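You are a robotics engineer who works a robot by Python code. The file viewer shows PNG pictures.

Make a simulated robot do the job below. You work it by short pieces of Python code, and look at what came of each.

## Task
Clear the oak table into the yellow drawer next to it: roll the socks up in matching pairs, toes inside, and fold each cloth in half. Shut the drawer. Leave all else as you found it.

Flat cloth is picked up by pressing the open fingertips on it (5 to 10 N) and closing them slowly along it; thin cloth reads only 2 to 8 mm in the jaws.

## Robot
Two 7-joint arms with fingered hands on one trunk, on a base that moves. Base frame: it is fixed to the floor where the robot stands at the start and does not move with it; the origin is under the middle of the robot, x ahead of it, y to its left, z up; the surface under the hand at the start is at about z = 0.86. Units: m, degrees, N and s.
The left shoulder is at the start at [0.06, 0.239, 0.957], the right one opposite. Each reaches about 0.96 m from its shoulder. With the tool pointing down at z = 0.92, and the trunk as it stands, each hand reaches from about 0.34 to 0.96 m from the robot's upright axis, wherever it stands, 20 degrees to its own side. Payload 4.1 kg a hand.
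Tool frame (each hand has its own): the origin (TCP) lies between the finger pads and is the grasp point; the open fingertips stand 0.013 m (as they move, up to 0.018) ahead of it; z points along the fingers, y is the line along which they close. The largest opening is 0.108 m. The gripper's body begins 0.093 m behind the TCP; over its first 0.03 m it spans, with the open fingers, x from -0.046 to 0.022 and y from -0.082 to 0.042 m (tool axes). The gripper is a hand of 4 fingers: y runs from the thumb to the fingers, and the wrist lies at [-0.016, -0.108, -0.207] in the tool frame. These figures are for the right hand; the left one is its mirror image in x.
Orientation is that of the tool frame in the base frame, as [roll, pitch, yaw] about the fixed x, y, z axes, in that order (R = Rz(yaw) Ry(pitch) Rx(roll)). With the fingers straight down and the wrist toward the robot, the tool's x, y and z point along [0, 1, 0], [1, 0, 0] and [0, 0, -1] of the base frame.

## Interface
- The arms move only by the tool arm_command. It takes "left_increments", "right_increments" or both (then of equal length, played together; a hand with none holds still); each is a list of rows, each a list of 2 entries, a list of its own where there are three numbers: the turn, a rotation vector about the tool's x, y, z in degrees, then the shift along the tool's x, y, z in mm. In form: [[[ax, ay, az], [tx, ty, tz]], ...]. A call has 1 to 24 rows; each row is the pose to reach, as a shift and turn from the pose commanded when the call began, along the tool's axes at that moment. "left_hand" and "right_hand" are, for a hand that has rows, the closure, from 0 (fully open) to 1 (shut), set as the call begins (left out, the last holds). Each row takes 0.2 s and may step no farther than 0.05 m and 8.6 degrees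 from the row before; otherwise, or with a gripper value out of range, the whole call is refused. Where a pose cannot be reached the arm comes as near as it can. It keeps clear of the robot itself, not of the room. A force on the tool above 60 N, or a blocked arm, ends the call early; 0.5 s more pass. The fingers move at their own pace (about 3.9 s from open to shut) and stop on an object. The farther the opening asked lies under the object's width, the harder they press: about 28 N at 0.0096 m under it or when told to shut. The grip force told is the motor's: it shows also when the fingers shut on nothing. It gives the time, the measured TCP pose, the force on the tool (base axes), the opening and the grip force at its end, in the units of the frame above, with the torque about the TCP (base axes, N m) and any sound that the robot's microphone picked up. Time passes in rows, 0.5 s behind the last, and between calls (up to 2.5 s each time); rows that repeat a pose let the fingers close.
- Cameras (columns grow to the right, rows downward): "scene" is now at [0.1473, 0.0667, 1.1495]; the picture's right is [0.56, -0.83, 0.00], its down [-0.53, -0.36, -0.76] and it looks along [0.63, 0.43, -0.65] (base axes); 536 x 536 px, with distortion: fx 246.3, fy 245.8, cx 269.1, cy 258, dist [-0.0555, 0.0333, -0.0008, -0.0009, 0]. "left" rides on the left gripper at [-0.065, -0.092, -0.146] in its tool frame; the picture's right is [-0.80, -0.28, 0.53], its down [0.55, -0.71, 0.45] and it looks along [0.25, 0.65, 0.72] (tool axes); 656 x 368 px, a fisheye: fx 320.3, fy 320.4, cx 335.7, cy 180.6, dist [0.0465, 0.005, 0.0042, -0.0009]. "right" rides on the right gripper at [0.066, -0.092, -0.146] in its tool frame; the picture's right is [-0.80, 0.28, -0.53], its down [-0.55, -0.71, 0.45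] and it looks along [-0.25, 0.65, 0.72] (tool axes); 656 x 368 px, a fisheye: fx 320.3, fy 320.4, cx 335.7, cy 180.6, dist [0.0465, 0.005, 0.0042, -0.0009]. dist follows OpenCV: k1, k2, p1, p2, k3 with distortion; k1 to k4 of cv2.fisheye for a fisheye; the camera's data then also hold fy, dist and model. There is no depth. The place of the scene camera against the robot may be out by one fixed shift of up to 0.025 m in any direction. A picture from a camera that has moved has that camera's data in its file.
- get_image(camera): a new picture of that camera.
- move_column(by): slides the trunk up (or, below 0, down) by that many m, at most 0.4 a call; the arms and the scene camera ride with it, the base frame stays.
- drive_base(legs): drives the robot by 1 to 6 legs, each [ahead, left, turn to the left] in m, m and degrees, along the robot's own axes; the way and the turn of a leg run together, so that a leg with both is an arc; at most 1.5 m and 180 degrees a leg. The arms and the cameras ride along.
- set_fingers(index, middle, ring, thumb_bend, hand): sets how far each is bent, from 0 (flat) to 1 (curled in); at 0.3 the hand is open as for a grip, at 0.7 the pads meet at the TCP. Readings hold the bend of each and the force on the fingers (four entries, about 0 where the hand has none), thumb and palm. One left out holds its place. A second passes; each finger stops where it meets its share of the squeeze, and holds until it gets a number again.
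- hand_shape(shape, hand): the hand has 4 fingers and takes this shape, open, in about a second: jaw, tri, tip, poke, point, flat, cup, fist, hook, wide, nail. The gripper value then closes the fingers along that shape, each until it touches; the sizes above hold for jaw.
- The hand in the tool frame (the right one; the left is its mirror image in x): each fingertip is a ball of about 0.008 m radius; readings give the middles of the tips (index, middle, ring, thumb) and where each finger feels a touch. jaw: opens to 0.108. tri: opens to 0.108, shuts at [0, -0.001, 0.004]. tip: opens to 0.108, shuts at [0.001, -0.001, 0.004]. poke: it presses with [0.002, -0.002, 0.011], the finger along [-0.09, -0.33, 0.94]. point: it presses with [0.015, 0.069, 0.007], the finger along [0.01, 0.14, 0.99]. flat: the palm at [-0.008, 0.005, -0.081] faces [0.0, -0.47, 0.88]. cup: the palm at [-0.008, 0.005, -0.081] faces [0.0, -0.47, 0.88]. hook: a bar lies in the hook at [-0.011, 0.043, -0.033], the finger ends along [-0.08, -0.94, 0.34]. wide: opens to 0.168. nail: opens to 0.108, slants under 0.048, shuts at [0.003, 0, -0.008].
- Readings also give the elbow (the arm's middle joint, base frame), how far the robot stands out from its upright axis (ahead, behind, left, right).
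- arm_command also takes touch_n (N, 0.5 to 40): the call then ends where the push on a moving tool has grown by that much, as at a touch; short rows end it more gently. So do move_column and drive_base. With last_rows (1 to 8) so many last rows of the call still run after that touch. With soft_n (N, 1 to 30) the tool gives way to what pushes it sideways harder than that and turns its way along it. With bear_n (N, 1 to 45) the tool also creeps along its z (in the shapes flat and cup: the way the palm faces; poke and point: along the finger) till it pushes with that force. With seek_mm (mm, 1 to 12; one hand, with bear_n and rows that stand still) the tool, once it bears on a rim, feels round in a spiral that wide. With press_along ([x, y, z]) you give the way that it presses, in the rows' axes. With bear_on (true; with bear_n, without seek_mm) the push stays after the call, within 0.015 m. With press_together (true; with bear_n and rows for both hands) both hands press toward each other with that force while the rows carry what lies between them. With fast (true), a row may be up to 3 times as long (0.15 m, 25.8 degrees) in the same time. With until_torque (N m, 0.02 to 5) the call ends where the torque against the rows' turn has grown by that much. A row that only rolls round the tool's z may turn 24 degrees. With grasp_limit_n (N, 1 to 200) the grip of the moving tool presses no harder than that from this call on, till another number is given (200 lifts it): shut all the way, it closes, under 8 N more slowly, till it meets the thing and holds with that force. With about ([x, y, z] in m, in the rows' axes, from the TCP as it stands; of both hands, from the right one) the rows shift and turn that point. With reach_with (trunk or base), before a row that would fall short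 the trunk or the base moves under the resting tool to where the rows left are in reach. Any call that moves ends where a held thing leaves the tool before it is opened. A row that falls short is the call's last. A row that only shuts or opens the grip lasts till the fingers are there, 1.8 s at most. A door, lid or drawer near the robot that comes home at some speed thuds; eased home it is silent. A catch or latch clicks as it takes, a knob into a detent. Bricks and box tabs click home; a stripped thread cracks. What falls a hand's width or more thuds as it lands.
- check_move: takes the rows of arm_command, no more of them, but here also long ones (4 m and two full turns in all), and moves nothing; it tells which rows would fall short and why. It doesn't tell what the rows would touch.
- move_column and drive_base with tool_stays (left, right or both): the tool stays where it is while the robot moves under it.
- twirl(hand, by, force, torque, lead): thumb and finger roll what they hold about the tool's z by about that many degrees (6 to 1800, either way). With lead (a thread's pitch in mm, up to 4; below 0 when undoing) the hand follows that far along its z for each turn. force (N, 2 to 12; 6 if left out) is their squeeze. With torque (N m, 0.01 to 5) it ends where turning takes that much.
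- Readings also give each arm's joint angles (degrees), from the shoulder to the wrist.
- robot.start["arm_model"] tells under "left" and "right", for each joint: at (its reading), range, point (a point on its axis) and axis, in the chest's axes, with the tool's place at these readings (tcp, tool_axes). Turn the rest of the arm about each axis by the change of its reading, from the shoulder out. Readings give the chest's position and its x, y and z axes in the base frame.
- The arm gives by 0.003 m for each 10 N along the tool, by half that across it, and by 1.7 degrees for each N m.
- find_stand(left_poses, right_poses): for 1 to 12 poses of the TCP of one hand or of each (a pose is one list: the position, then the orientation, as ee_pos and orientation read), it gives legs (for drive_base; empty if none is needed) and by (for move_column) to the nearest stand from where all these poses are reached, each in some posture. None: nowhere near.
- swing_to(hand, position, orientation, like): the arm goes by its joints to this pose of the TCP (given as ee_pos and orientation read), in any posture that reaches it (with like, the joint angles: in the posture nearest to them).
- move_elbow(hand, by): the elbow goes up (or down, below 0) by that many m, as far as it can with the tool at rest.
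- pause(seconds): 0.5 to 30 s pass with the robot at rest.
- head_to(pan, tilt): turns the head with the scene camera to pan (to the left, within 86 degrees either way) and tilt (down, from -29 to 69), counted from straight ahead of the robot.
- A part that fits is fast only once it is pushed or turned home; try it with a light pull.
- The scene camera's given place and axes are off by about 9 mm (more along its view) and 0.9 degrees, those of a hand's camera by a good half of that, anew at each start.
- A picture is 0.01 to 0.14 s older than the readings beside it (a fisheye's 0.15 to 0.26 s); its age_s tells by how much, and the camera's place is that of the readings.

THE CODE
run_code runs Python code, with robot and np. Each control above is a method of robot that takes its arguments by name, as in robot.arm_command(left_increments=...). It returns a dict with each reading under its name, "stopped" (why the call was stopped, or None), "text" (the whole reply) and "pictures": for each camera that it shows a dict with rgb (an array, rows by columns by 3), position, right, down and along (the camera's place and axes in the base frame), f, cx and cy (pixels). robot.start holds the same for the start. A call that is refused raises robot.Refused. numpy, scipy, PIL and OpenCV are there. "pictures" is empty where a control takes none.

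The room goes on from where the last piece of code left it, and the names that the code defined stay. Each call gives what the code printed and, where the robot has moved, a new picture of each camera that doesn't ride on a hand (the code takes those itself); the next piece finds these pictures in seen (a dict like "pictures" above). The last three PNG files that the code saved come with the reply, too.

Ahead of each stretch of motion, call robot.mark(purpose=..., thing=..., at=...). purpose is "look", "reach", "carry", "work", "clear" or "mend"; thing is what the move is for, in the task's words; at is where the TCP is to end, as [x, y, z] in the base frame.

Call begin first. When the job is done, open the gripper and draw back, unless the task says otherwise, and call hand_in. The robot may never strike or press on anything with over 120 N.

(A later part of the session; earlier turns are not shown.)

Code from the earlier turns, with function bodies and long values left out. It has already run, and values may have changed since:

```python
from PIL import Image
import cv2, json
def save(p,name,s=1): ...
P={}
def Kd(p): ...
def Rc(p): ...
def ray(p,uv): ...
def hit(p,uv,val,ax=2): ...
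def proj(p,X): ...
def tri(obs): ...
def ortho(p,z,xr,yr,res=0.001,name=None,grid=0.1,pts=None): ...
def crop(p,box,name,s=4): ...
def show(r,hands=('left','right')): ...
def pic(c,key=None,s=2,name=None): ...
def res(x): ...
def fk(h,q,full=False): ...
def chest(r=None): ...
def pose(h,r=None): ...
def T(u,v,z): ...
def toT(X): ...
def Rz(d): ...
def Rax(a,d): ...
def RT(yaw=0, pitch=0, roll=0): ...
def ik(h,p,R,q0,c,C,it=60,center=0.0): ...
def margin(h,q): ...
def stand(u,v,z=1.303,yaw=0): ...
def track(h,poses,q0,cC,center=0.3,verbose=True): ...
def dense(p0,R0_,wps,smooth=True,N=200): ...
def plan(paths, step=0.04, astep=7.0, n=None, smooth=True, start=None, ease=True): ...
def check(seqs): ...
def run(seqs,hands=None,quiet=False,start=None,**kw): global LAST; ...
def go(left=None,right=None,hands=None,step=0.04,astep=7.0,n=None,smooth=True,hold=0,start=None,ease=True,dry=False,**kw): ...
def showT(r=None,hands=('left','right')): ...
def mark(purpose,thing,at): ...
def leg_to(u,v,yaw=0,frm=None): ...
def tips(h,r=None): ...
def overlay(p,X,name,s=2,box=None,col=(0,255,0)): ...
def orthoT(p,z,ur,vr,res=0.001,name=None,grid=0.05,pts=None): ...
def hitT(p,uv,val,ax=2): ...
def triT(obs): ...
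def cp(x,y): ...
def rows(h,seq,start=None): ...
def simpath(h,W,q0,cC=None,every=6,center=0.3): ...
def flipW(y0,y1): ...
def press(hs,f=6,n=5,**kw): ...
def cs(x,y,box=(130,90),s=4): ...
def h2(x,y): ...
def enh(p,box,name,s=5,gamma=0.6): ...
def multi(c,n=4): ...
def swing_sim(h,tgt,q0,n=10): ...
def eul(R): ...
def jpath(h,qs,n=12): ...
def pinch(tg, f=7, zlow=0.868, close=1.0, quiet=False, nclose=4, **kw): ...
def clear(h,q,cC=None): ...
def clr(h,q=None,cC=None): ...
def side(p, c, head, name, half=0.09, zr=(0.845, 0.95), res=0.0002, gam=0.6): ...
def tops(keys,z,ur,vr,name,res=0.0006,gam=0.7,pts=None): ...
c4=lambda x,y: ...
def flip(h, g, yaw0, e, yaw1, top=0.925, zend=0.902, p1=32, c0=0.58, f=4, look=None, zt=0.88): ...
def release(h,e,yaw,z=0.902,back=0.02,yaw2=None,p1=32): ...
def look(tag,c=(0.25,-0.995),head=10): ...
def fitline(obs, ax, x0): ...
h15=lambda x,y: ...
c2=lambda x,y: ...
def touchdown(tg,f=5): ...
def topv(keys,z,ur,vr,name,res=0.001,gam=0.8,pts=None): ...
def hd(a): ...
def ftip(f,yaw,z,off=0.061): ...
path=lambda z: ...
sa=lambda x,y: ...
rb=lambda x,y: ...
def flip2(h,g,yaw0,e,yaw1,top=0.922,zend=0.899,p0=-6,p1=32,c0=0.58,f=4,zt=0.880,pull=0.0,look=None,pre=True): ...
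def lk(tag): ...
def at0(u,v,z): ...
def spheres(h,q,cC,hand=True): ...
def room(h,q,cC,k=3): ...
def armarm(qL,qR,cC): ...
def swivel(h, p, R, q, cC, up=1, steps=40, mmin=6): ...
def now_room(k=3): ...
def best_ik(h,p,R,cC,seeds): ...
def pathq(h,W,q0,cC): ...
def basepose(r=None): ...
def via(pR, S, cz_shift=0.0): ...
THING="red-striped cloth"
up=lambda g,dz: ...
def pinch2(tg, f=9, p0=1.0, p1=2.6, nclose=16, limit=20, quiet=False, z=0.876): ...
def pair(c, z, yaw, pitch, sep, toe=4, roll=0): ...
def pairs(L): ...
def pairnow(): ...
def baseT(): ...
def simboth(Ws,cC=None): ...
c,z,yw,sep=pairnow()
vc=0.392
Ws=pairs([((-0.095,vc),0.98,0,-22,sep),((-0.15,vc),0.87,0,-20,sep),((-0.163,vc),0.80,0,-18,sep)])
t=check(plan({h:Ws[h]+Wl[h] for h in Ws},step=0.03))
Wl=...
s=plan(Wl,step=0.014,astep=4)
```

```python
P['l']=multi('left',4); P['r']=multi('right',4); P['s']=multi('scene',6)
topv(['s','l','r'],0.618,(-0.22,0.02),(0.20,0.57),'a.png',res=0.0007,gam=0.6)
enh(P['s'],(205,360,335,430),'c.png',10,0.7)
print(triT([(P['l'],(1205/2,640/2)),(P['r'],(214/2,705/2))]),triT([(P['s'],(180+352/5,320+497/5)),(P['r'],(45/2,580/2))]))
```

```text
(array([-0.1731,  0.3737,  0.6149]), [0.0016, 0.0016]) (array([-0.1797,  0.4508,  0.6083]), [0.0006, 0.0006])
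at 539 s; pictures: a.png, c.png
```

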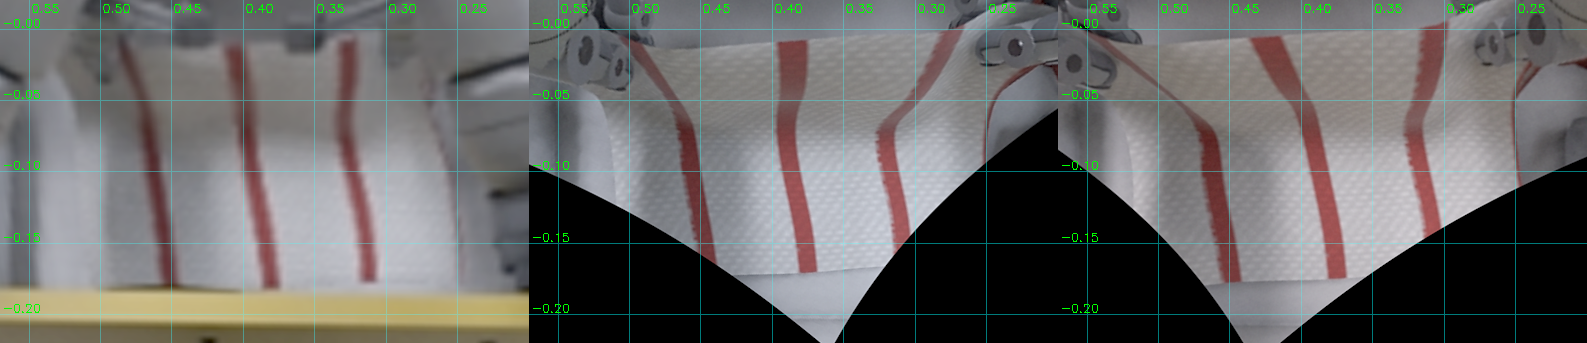

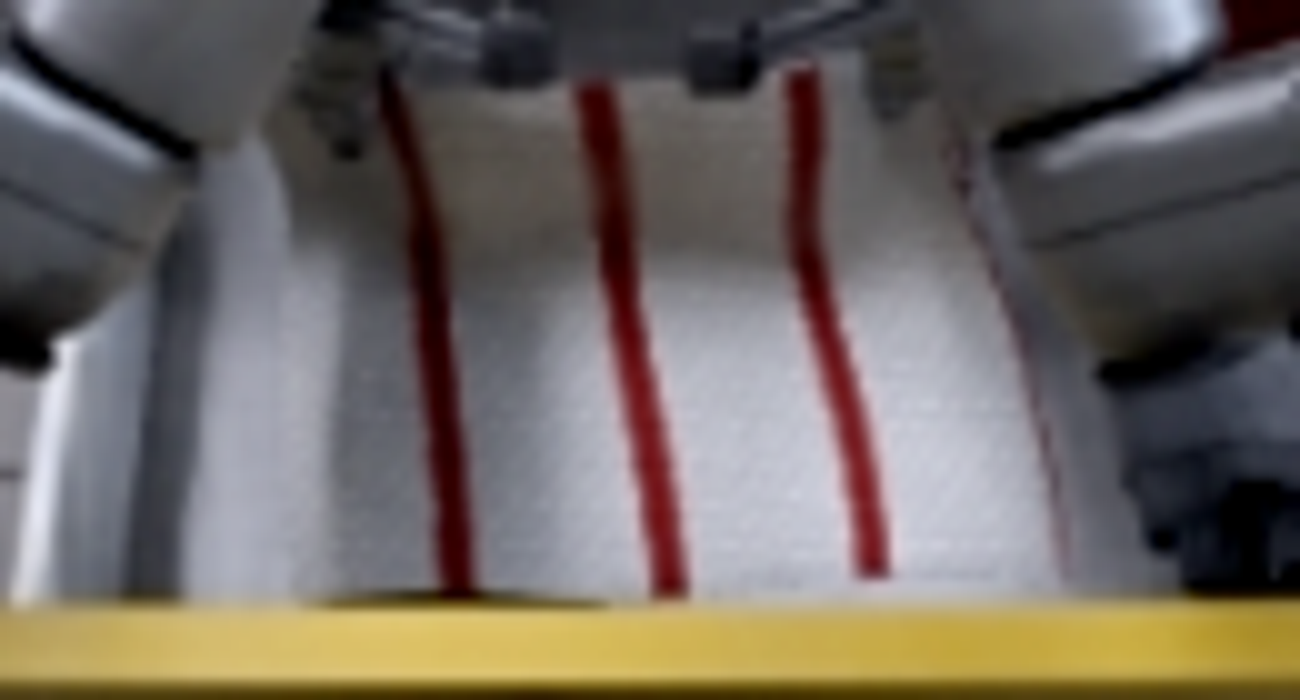

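```python
W1=pairs([((-0.013,vc),0.664,0,-14,sep),((0.002,vc),0.637,0,-14,sep)])
W2=pairs([((0.012,vc),0.647,0,-11,sep)])
W3=pairs([((0.006,vc),0.672,0,-6,sep),((-0.03,vc),0.71,0,-8,sep),((-0.075,vc),0.78,0,-14,sep),((-0.075,vc),0.86,0,-14,sep)])
simboth({h:W1[h]+W2[h]+W3[h] for h in W1})
run(plan(W1,step=0.012),quiet=True); now_room(1)
mark("clear",THING,W3['right'][-1][0])
run(plan(W2,n=12,ease=False),hands={'left':0.2,'right':0.2}); now_room(2)
lk('a'); save(P['l_a'],'l.png',2); save(P['r_a'],'r.png',2)
```

```text
left e0.000 m28 [ 24.  34. -68. 116.  12. -83.  74.] (0.015, 'palm', 'white')
right e0.000 m29 [ 26.  33. -69. 115.  13. -83.  74.] (0.015, 'palm', 'white')
arm-arm (0.009, 'cam', 'cam')
left [(0.026, 'knuck', 'wallL')]
right [(0.034, 'palm', 'white')]
arm-arm (0.008, 'cam', 'cam')
t 543.6 stopped: None base uv [-0.5297  0.3927] hd 8.1 chest z 1.3838
  left uvz [0.0123 0.4848 0.6466] [-169.2, -0.2, 95.1] F [0.3 1.4 0.3] gap 0.0853 grip 0.1 ff [0.0, 0.1, 0.0, 0.0, 0.0, 0.0]
     q [47.9, 19.9, -117.9, 62.0, 13.8, -36.1, 116.0] elbow [-0.16  0.7   1.13] bend [0.38, 0.38, 0.38, 0.38]
  right uvz [0.0119 0.2991 0.647 ] [-169.3, 0.0, 102.8] F [-1.5  0.1 -1.5] gap 0.0881 grip 0.1 ff [0.0, 0.1, 0.0, 0.0, 0.0, 0.0]
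     q [42.3, 19.9, -106.0, 60.8, 12.9, -38.1, 103.1] elbow [-0.2   0.08  1.11] bend [0.38, 0.38, 0.38, 0.37]
  extra: ["left joints allow a turn about the tool's z of: [70.0, -50.0]", "right joints allow a turn about the tool's z of: [50.0, -70.0]", 'stops so far: 1, the hardest at 91 N']
left [(0.025, 'knuck', 'wallL'), (0.03, 'palm', 'wallL')]
right [(0.031, 'palm', 'white'), (0.04, 'cap', 'panel')]
arm-arm (0.01, 'cam', 'cam')
at 544 s; pictures: scene, l.png, r.png
```

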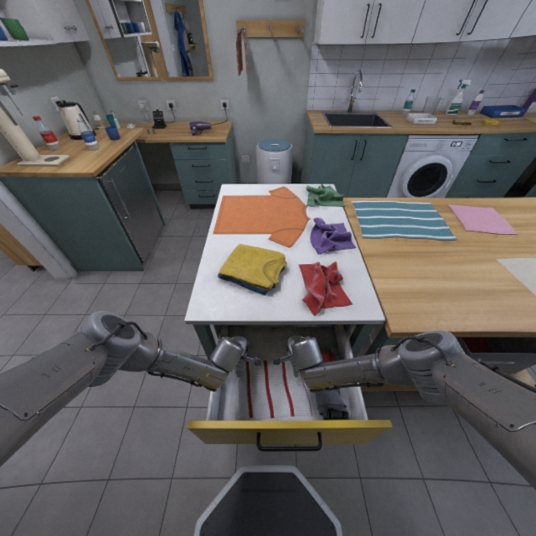

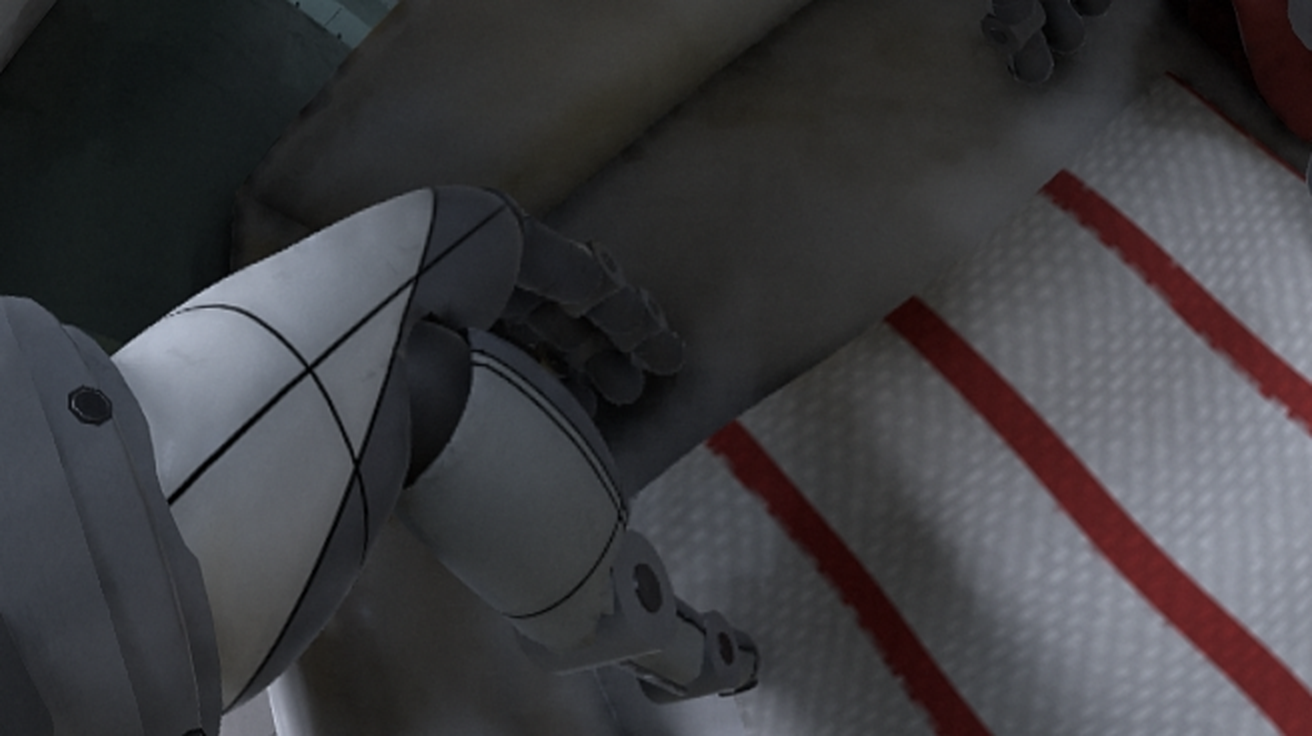

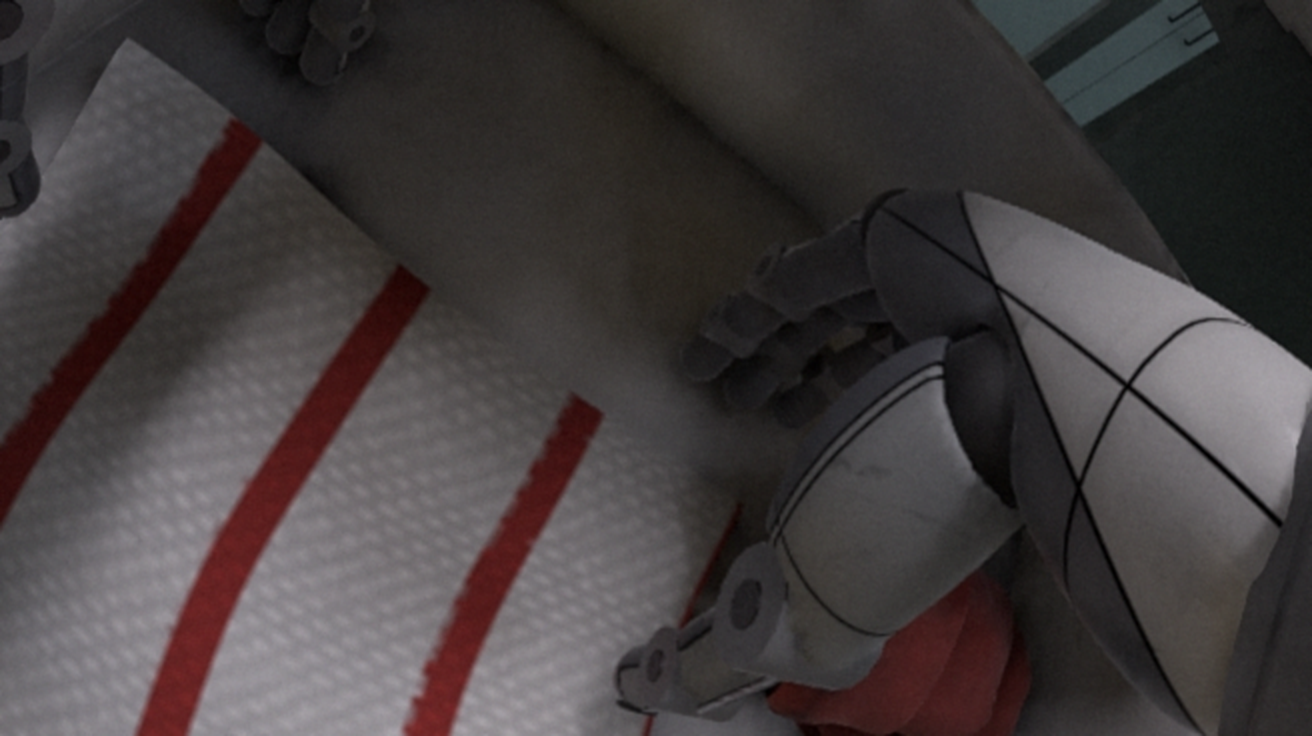

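```python
W3=pairs([((0.0,vc),0.672,0,-7,sep),((-0.035,vc),0.71,0,-9,sep),((-0.085,vc),0.79,0,-16,sep+0.01)])
run(plan(W3,step=0.018)); now_room(1)
P['l']=multi('left',4); P['r']=multi('right',4); P['s']=multi('scene',4)
topv(['s','l','r'],0.617,(-0.22,0.08),(0.20,0.57),'a.png',res=0.0007,gam=0.55)
save(P['l'],'l.png',2); save(P['r'],'r.png',2)
```

```text
t 546.1 stopped: None base uv [-0.5297  0.3927] hd 8.1 chest z 1.3829
  left uvz [-0.0845  0.49    0.7904] [-164.1, -0.1, 94.9] F [0.  1.5 0.7] gap 0.0853 grip 0.0 ff [0.0, 0.0, 0.0, 0.1, 0.1, 0.0]
     q [57.8, 36.6, -117.3, 107.6, 16.6, -59.8, 117.8] elbow [-0.13  0.78  1.22] bend [0.38, 0.38, 0.38, 0.38]
  right uvz [-0.0854  0.2945  0.79  ] [-163.9, -0.3, 102.8] F [-0.9 -1.  -1. ] gap 0.0881 grip 0.0 ff [0.0, 0.0, 0.0, 0.0, 0.0, 0.1]
     q [49.4, 37.5, -106.0, 106.9, 16.8, -63.3, 106.0] elbow [-0.17 -0.02  1.18] bend [0.38, 0.38, 0.38, 0.37]
  extra: ["left joints allow a turn about the tool's z of: [360.0, -60.0]", "right joints allow a turn about the tool's z of: [60.0, -360.0]", 'stops so far: 1, the hardest at 91 N']
left [(0.057, 'fing', 'white')]
right [(0.058, 'fing', 'white')]
arm-arm (0.02, 'cam', 'cam')
at 546 s; pictures: scene, a.png, l.png, r.png
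```

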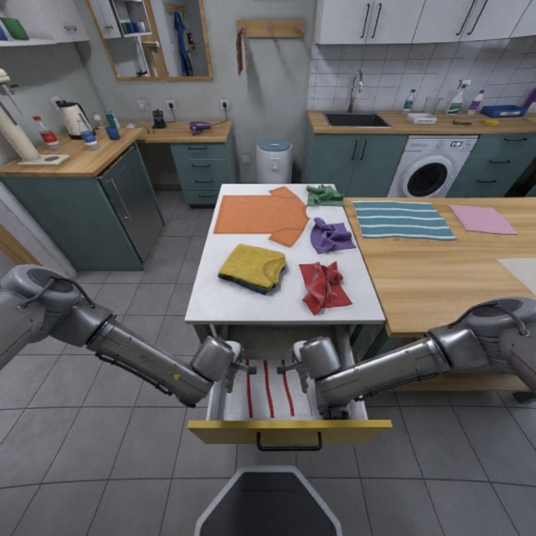

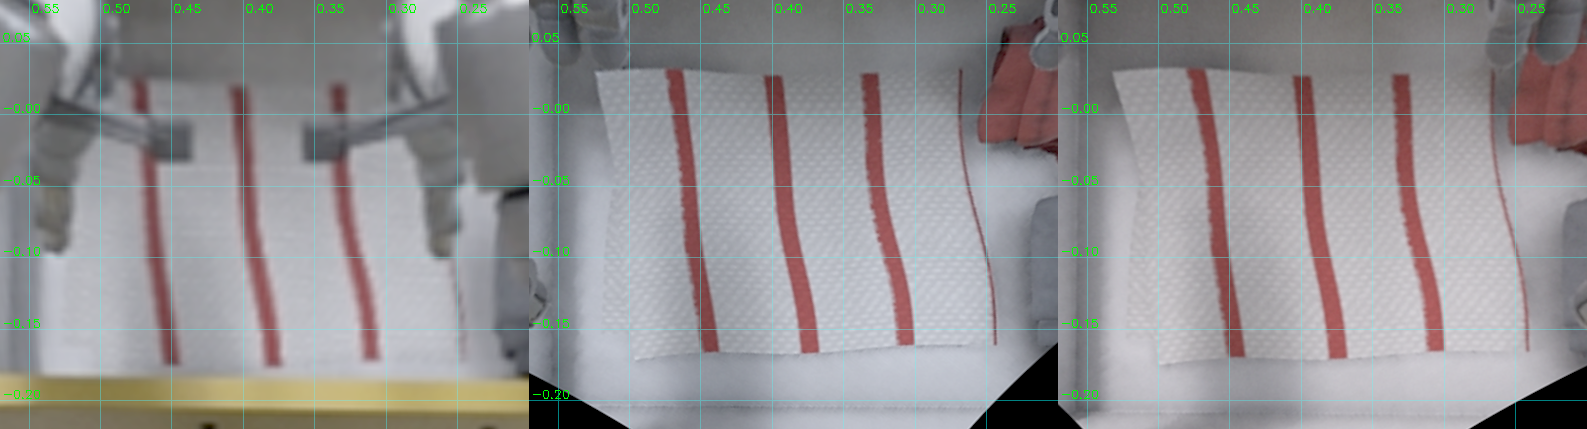

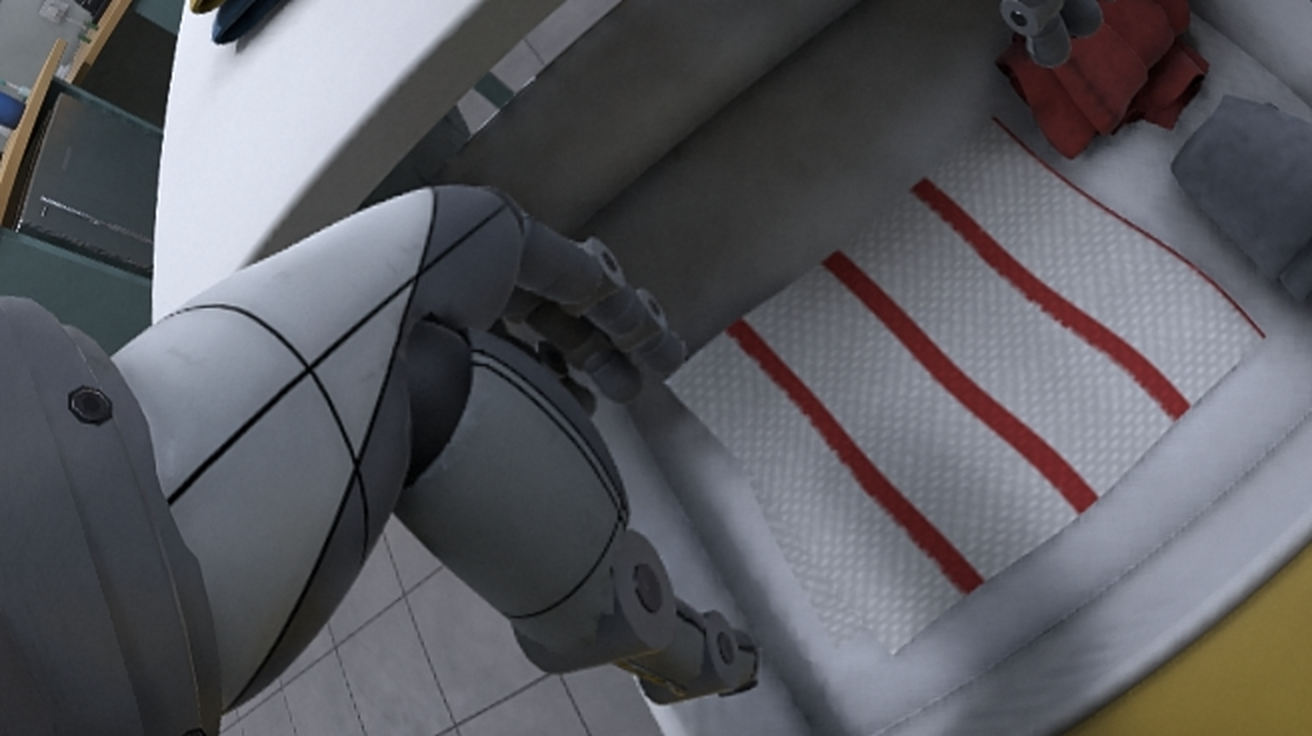

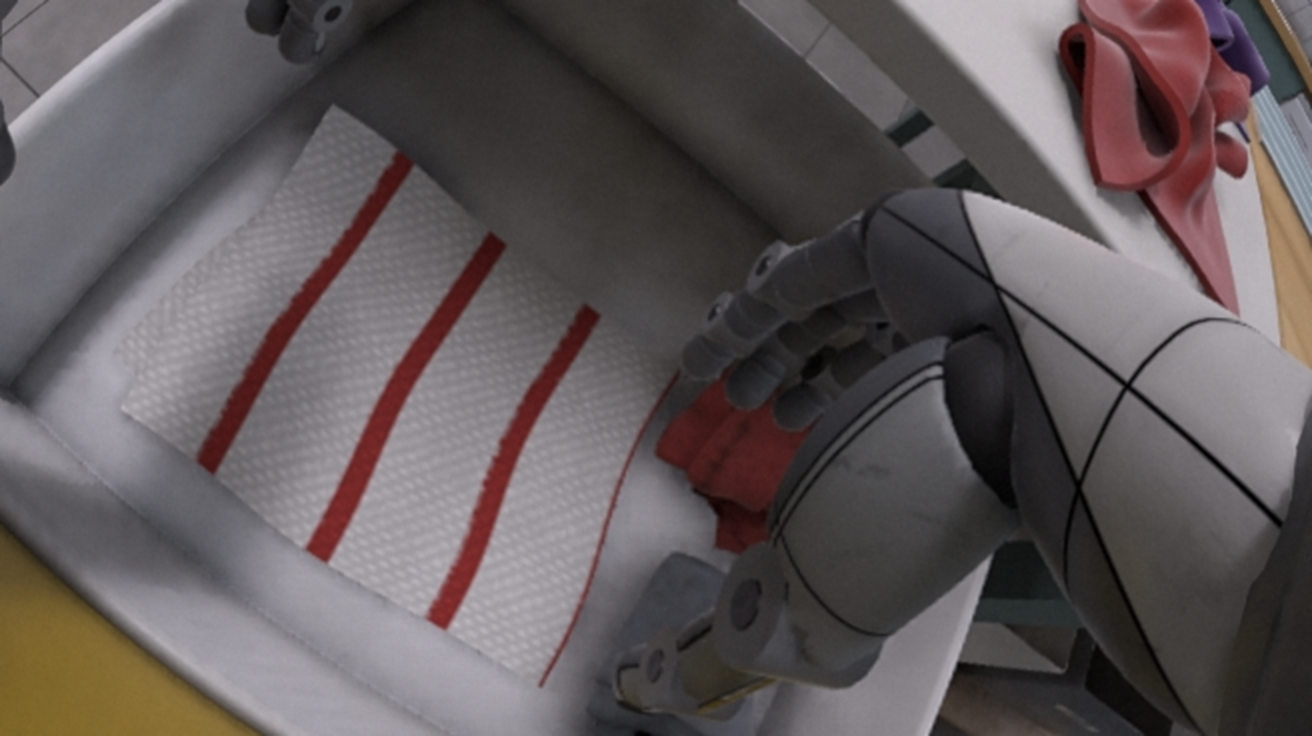

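```python
P['l']=multi('left',8); P['r']=multi('right',8)
def contrast(a,lo=2,hi=98):
    a=a.astype(float); g=cv2.GaussianBlur(a,(0,0),40); b=(a-g)*3.0+128; return np.clip(b,0,255).astype(np.uint8)
o=[orthoT(P[k],0.616,(-0.20,0.05),(0.44,0.56),0.0003,grid=0) for k in ('l','r')]+[orthoT(P[k],0.616,(-0.20,0.05),(0.22,0.32),0.0003,grid=0) for k in ('l','r')]
Image.fromarray(np.hstack([contrast(x) for x in o])).save('a.png')
```

```text
at 546 s; pictures: a.png
```

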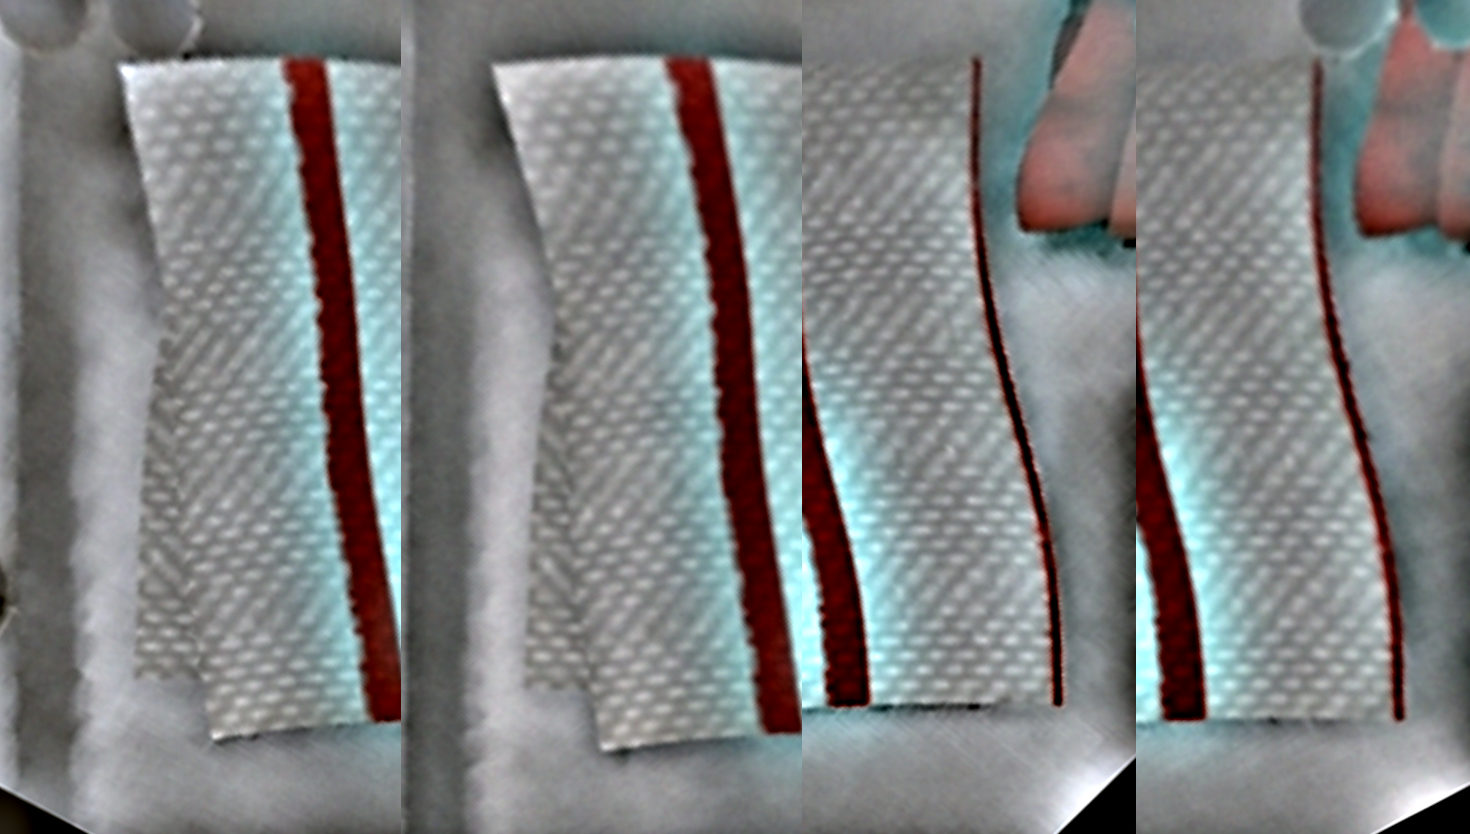

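```python
THING="teal cloth"
SB=(-0.385,-0.25,0)
Ws=pairs([((-0.075,vc),0.90,0,-14,0.21),((0.0,vc),1.0,0,-6,0.24)])
s=plan(Ws,step=0.03); t=check(s); simboth(Ws)
if 'every row' in t:
    mark("reach",THING,T(0.425,-0.37,0.875)); run(s,hands={'left':0.25,'right':0.25}); now_room(1)
    leg=leg_to(*SB); print(leg)
    LAST=robot.drive_base(legs=[leg]); showT()
    P['s']=multi('scene',3); P['l']=multi('left',3); P['r']=multi('right',3)
    topv(['s','l','r'],0.862,(0.38,0.82),(-0.54,0.02),'a.png',res=0.0011)
```

```text
check: every row is in reach
left fingertips at the last pose, as now bent (base frame): [[0.468, 0.522, 0.99], [0.466, 0.541, 0.99], [0.465, 0.559, 0.993], [0.365, 0.529, 1.002]]
right fingertips at the last pose, as now bent (base frame): [[0.502, 0.311, 0.991], [0.506, 0.292, 0.991], [0.51, 0.275, 0.994], [0.406, 0.273, 1.002]]
left e0.000 m16 [ 51.  51. -80. 128.  25. -81.  91.] (0.055, 'fing', 'white')
right e0.000 m17 [ 53.  49. -82. 127.  26. -80.  90.] (0.055, 'fing', 'white')
arm-arm (0.019, 'cam', 'cam')
t 548.3 stopped: None base uv [-0.5297  0.3927] hd 8.1 chest z 1.3848
  left uvz [0.0002 0.5127 0.9997] [-173.8, 0.0, 95.0] F [0.4 0.5 0.4] gap 0.0818 grip 0.0 ff [0.0, 0.1, 0.1, 0.0, 0.0, 0.0]
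     q [77.6, 52.3, -112.4, 128.4, 25.6, -65.8, 113.9] elbow [-0.11  0.83  1.38] bend [0.4, 0.4, 0.4, 0.39]
  right uvz [0.0006 0.272  1.0002] [-173.9, -0.1, 103.0] F [-1.2 -0.1 -0.5] gap 0.0805 grip 0.1 ff [0.0, 0.0, 0.1, 0.0, 0.0, 0.0]
     q [66.4, 51.8, -98.1, 127.7, 26.7, -72.2, 102.7] elbow [-0.14 -0.07  1.32] bend [0.4, 0.4, 0.4, 0.4]
  extra: ["left joints allow a turn about the tool's z of: [360.0, -80.0]", "right joints allow a turn about the tool's z of: [80.0, -80.0]", 'stops so far: 1, the hardest at 91 N']
left [(0.177, 'fing', 'white')]
right [(0.177, 'fing', 'white')]
arm-arm (0.068, 'cam', 'cam')
[0.1497, -0.6415, 0.9]
t 552.5 stopped: None base uv [-0.3843 -0.2518] hd 8.8 chest z 1.3847
  left uvz [ 0.1431 -0.1275  0.9995] [-173.8, 0.0, 95.7] F [-0.8  2.   0.6] gap 0.0818 grip 0.1 ff [0.0, 0.0, 0.1, 0.0, 0.0, 0.0]
     q [77.6, 52.2, -112.4, 128.4, 25.5, -65.9, 114.0] elbow [0.03 0.19 1.38] bend [0.4, 0.4, 0.4, 0.39]
  right uvz [ 0.1467 -0.3679  0.9998] [-173.9, -0.1, 103.8] F [-1.7  0.6 -0.8] gap 0.0805 grip 0.0 ff [0.0, 0.0, 0.0, 0.0, 0.0, 0.0]
     q [66.4, 51.8, -98.1, 127.7, 26.7, -72.2, 102.7] elbow [ 0.01 -0.71  1.32] bend [0.4, 0.4, 0.4, 0.4]
  extra: ['stops so far: 1, the hardest at 91 N']
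at 552 s; pictures: scene, a.png
```

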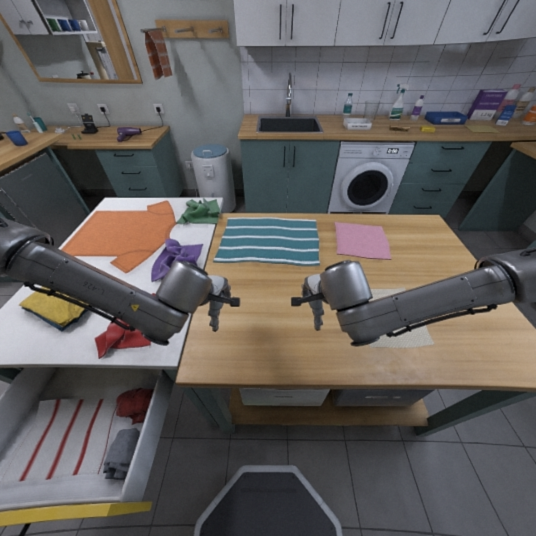

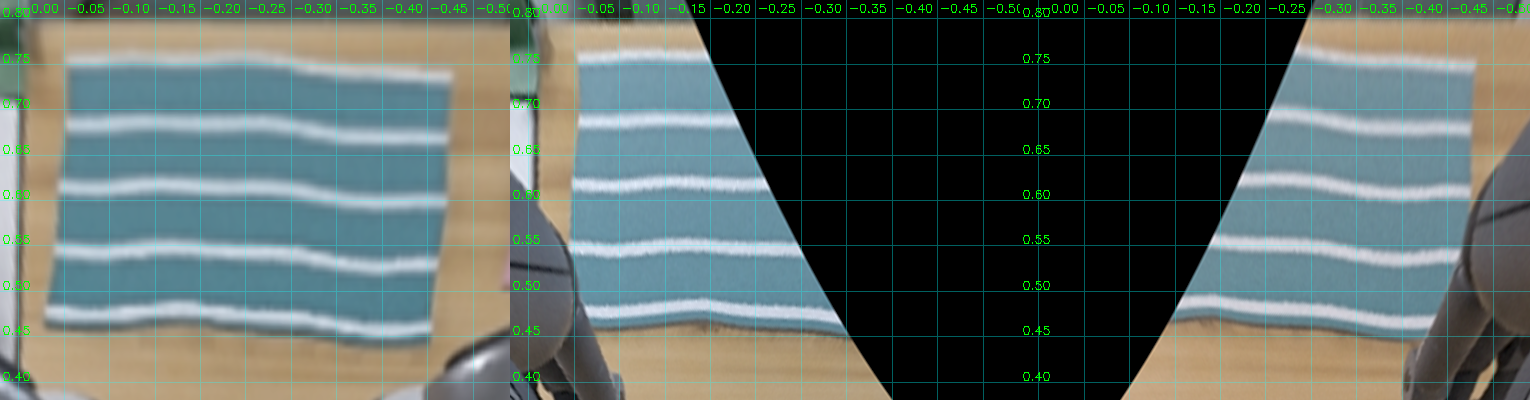

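```python
GL=(T(0.447,-0.145,0.877),RT(-2,-2.5)); GR=(T(0.429,-0.36,0.877),RT(-2,-2.5))
EL=(T(0.075,-0.155,0.877),RT(2,-2.5)); ER=(T(0.077,-0.371,0.877),RT(2,-2.5))
Ws={'left':[(T(0.36,-0.14,0.95),RT(-3,-4)),up(GL,0.012)],'right':[(T(0.345,-0.362,0.95),RT(0,-4)),up(GR,0.012)]}
t=check(plan({'left':Ws['left']+[GL,EL],'right':Ws['right']+[GR,ER]},step=0.04,smooth=False)); simboth({'left':Ws['left']+[GL,EL],'right':Ws['right']+[GR,ER]})
if 'every row' in t:
    go(**Ws,step=0.028,quiet=True)
    touchdown({'left':GL,'right':GR})
    press(['left','right'],4,n=3)
    lk('a'); save(P['l_a'],'l.png',1); save(P['r_a'],'r.png',1)
```

```text
check: every row is in reach
left fingertips at the last pose, as now bent (base frame): [[0.644, -0.12, 0.871], [0.64, -0.101, 0.871], [0.638, -0.083, 0.875], [0.547, -0.124, 0.876]]
right fingertips at the last pose, as now bent (base frame): [[0.677, -0.316, 0.871], [0.68, -0.333, 0.871], [0.685, -0.351, 0.875], [0.585, -0.347, 0.876]]
left e0.000 m16 [ 21.  34. -71. 118.  -4. -84.  82.] (0.054, 'fing', 'oak')
right e0.000 m17 [ 21.  38. -70. 119.  -3. -80.  79.] (0.054, 'fing', 'oak')
arm-arm (0.032, 'cam', 'cam')
touch [array([ 0.4479, -0.1464,  0.8784]), array([ 0.4301, -0.3598,  0.8787])] stopped
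t 558.5 stopped: None base uv [-0.3843 -0.2518] hd 8.8 chest z 1.3843
  left uvz [ 0.4469 -0.1462  0.8782] [-177.6, -0.3, 97.3] F [-0.6  0.2  3.7] gap 0.0822 grip 0.1 ff [0.1, 0.1, 0.0, 0.1, 0.0, 0.0]
     q [71.8, 15.6, -113.5, 41.2, 65.4, -27.7, 71.2] elbow [ 0.07 -0.02  1.26] bend [0.4, 0.4, 0.4, 0.39]
  right uvz [ 0.4298 -0.3601  0.8777] [-178.0, 0.1, 96.8] F [-0.7 -0.4  4.9] gap 0.082 grip 0.1 ff [0.0, 0.1, 0.0, 0.0, 0.1, 0.0]
     q [66.2, 19.9, -97.6, 49.1, 47.0, -37.9, 77.0] elbow [ 0.05 -0.52  1.24] bend [0.4, 0.4, 0.4, 0.4]
  extra: ['left_mean force: [-0.81, 0.16, 3.56]', 'right_mean force: [-0.64, -0.41, 3.27]', "left joints allow a turn about the tool's z of: [10.0, -20.0]", "right joints allow a turn about the tool's z of: [30.0, -20.0]", 'stops so far: 1, the hardest at 91 N']
at 559 s; pictures: scene, l.png, r.png
```

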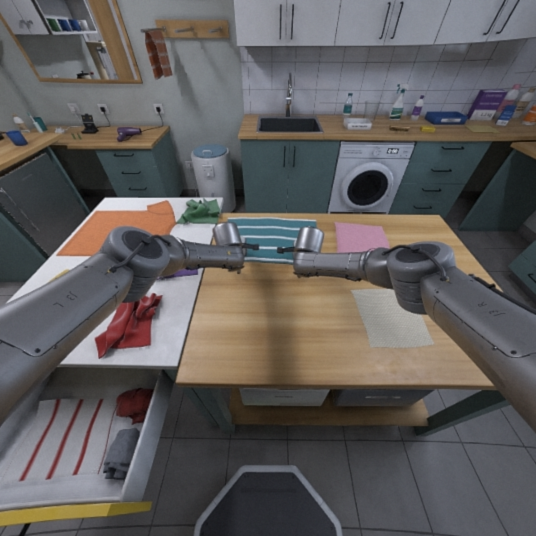

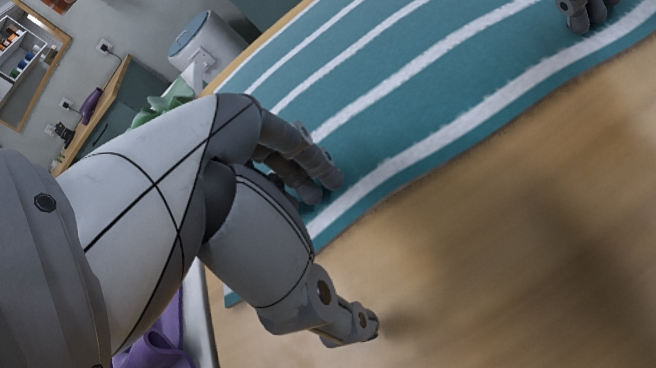

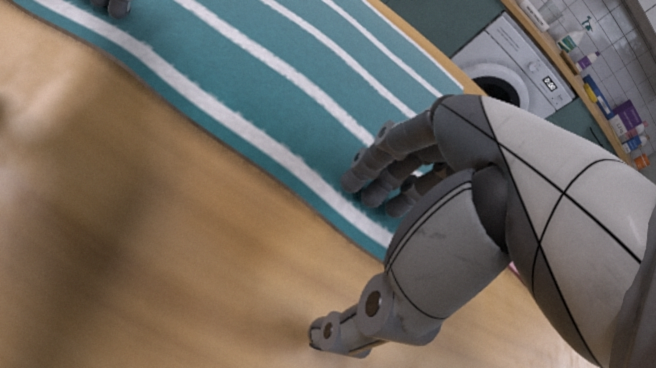

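```python
zL=pose('left')[0][2]; zR=pose('right')[0][2]
EL=(T(0.075,-0.156,zL),RT(2,-2.5)); ER=(T(0.076,-0.371,zR),RT(2,-2.5))
mark("carry",THING,ER[0])
go(left=[EL],right=[ER],n=24,bear_n=4)
P['s']=multi('scene',3); P['l']=multi('left',3); P['r']=multi('right',3)
topv(['s','l','r'],0.863,(0.03,0.48),(-0.54,0.02),'a.png',res=0.0011)
```

```text
t 563.8 stopped: None base uv [-0.3843 -0.2518] hd 8.8 chest z 1.3842
  left uvz [ 0.0724 -0.1551  0.8792] [-177.7, 0.3, 101.0] F [0.7 1.3 3.6] gap 0.0828 grip 0.1 ff [0.0, 0.0, 0.0, 0.0, 0.0, 0.1]
     q [52.0, 41.3, -106.6, 120.7, 5.2, -80.6, 117.9] elbow [-0.02  0.17  1.21] bend [0.4, 0.39, 0.4, 0.39]
  right uvz [ 0.075  -0.3709  0.8781] [-177.5, -0.1, 100.8] F [0.6 0.6 3.4] gap 0.0804 grip 0.1 ff [0.0, 0.1, 0.0, 0.0, 0.1, 0.0]
     q [41.8, 45.2, -95.6, 120.7, 1.8, -77.2, 103.8] elbow [-0.07 -0.71  1.18] bend [0.4, 0.4, 0.4, 0.4]
  extra: ["left joints allow a turn about the tool's z of: [360.0, -70.0]", "right joints allow a turn about the tool's z of: [50.0, -360.0]", 'stops so far: 1, the hardest at 91 N']
at 564 s; pictures: scene, a.png
```

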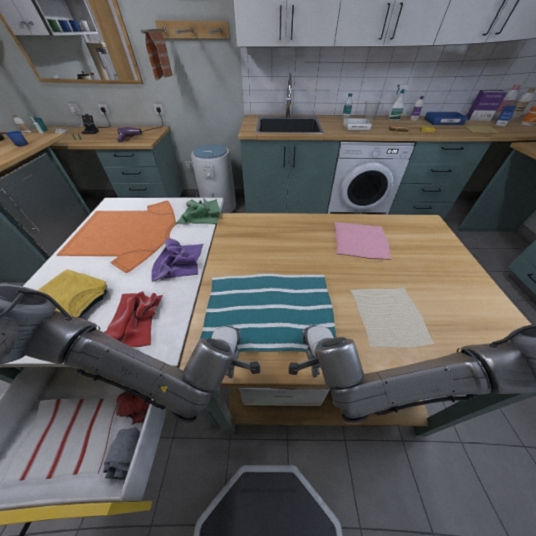

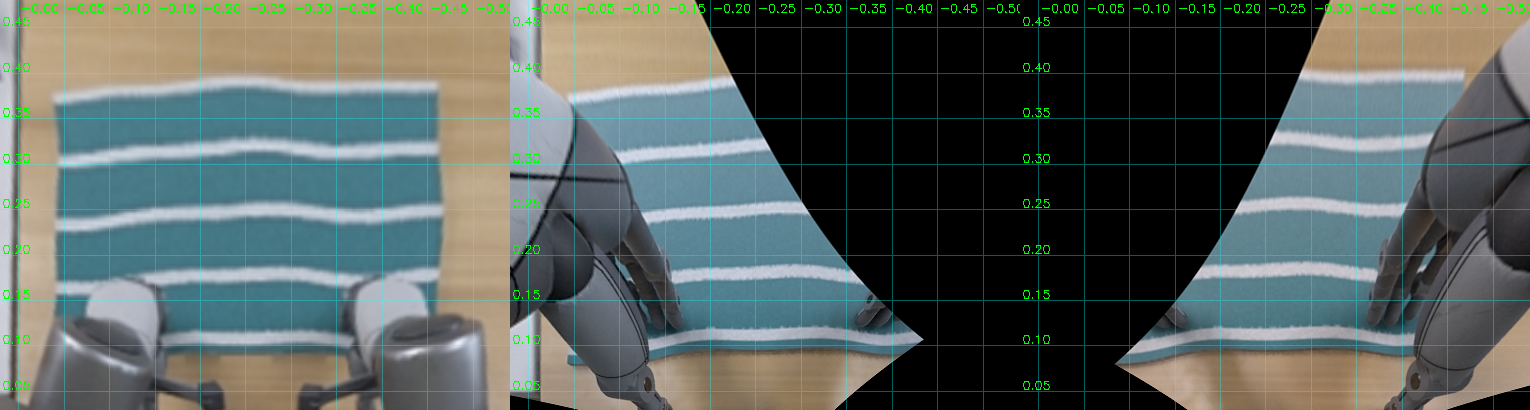

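```python
SA=(-0.39,0.0,-40)
PR=via((T(0.14,-0.25,1.0),RT(-82,1)),SA); PL=via((T(0.335,-0.245,1.0),RT(-91,1)),SA); print(toT(PR[0]),toT(PL[0]))
Ws={'left':[(T(0.08,-0.15,0.92),RT(0,-2)),(T(0.19,-0.07,0.985),RT(-25,0)),PL],'right':[(T(0.08,-0.365,0.92),RT(0,-2)),(T(0.12,-0.25,0.985),RT(-20,0)),PR]}
s=plan(Ws,step=0.028); print(len(s['left'])); t=check(s); simboth(Ws)
if 'every row' in t:
    mark("reach",THING,T(0.14,-0.25,0.877)); run(s); now_room(1)
    P['s0']=multi('scene',3)
    leg=leg_to(*SA); print(leg)
    LAST=robot.drive_base(legs=[leg]); showT()
    P['s']=multi('scene',3); P['l']=multi('left',3); P['r']=multi('right',3)
    topv(['s0','s'],0.863,(0.03,0.45),(-0.52,0.02),'a.png',res=0.0007); topv(['l','r'],0.863,(0.03,0.45),(-0.52,0.02),'b.png',res=0.0007)
```

```text
[ 0.1829 -0.1046  1.    ] [0.3295 0.0241 1.    ]
13
check: every row is in reach
left fingertips at the last pose, as now bent (base frame): [[0.851, 0.057, 0.993], [0.865, 0.071, 0.993], [0.877, 0.084, 0.997], [0.79, 0.132, 0.994]]
right fingertips at the last pose, as now bent (base frame): [[0.739, -0.072, 0.995], [0.728, -0.088, 0.995], [0.719, -0.104, 0.999], [0.651, -0.031, 0.995]]
left e0.000 m21 [ 50.  55. -57.  86.  84. -46. -19.] (0.056, 'fing', 'oak')
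right e0.000 m1 [  40.  -22.  -47.   66.  -22. -111.   95.] (0.055, 'fing', 'oak')
arm-arm (0.016, 'cam', 'cam')
t 567.7 stopped: None base uv [-0.3843 -0.2518] hd 8.8 chest z 1.3845
  left uvz [0.3326 0.0238 0.9965] [179.5, 0.2, 48.0] F [-0.8  2.   1.1] gap 0.0823 grip 0.1 ff [0.0, 0.0, 0.1, 0.0, 0.0, 0.1]
     q [88.6, 53.4, -136.8, 81.0, 34.4, 16.5, 64.4] elbow [0.03 0.19 1.44] bend [0.4, 0.4, 0.4, 0.39]
  right uvz [ 0.1829 -0.1043  0.9977] [179.5, 0.5, 57.2] F [-0.6 -0.7 -0.3] gap 0.0816 grip 0.0 ff [0.0, 0.1, 0.0, 0.0, 0.1, 0.0]
     q [71.8, -0.3, -86.4, 82.3, 44.8, -108.5, 138.2] elbow [ 0.04 -0.38  1.25] bend [0.4, 0.4, 0.4, 0.4]
  extra: ["left joints allow a turn about the tool's z of: [60.0, -40.0]", "right joints allow a turn about the tool's z of: [50.0, -200.0]", 'stops so far: 1, the hardest at 91 N']
left [(0.179, 'fing', 'oak')]
right [(0.176, 'thumb', 'oak')]
arm-arm (0.028, 'cam', 'cam')
[-0.0937, 0.2393, -39.8]
t 570.4 stopped: None base uv [-0.3864 -0.0031] hd -31.4 chest z 1.3845
  left uvz [ 0.336  -0.256   0.9961] [179.4, 0.2, 7.5] F [-0.2  1.1  0.7] gap 0.0823 grip 0.1 ff [0.0, 0.1, 0.0, 0.0, 0.0, 0.0]
     q [88.5, 53.4, -136.8, 81.0, 34.4, 16.5, 64.3] elbow [0.21 0.07 1.44] bend [0.4, 0.4, 0.4, 0.39]
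  right uvz [ 0.1391 -0.2562  0.9976] [179.5, 0.5, 16.8] F [-0.2  0.6  0.1] gap 0.0816 grip 0.0 ff [0.1, 0.0, 0.0, 0.0, 0.0, 0.0]
     q [71.9, -0.4, -86.4, 82.2, 44.8, -108.5, 138.2] elbow [-0.15 -0.38  1.25] bend [0.4, 0.4, 0.4, 0.4]
  extra: ['stops so far: 1, the hardest at 91 N']
at 570 s; pictures: scene, a.png, b.png
```

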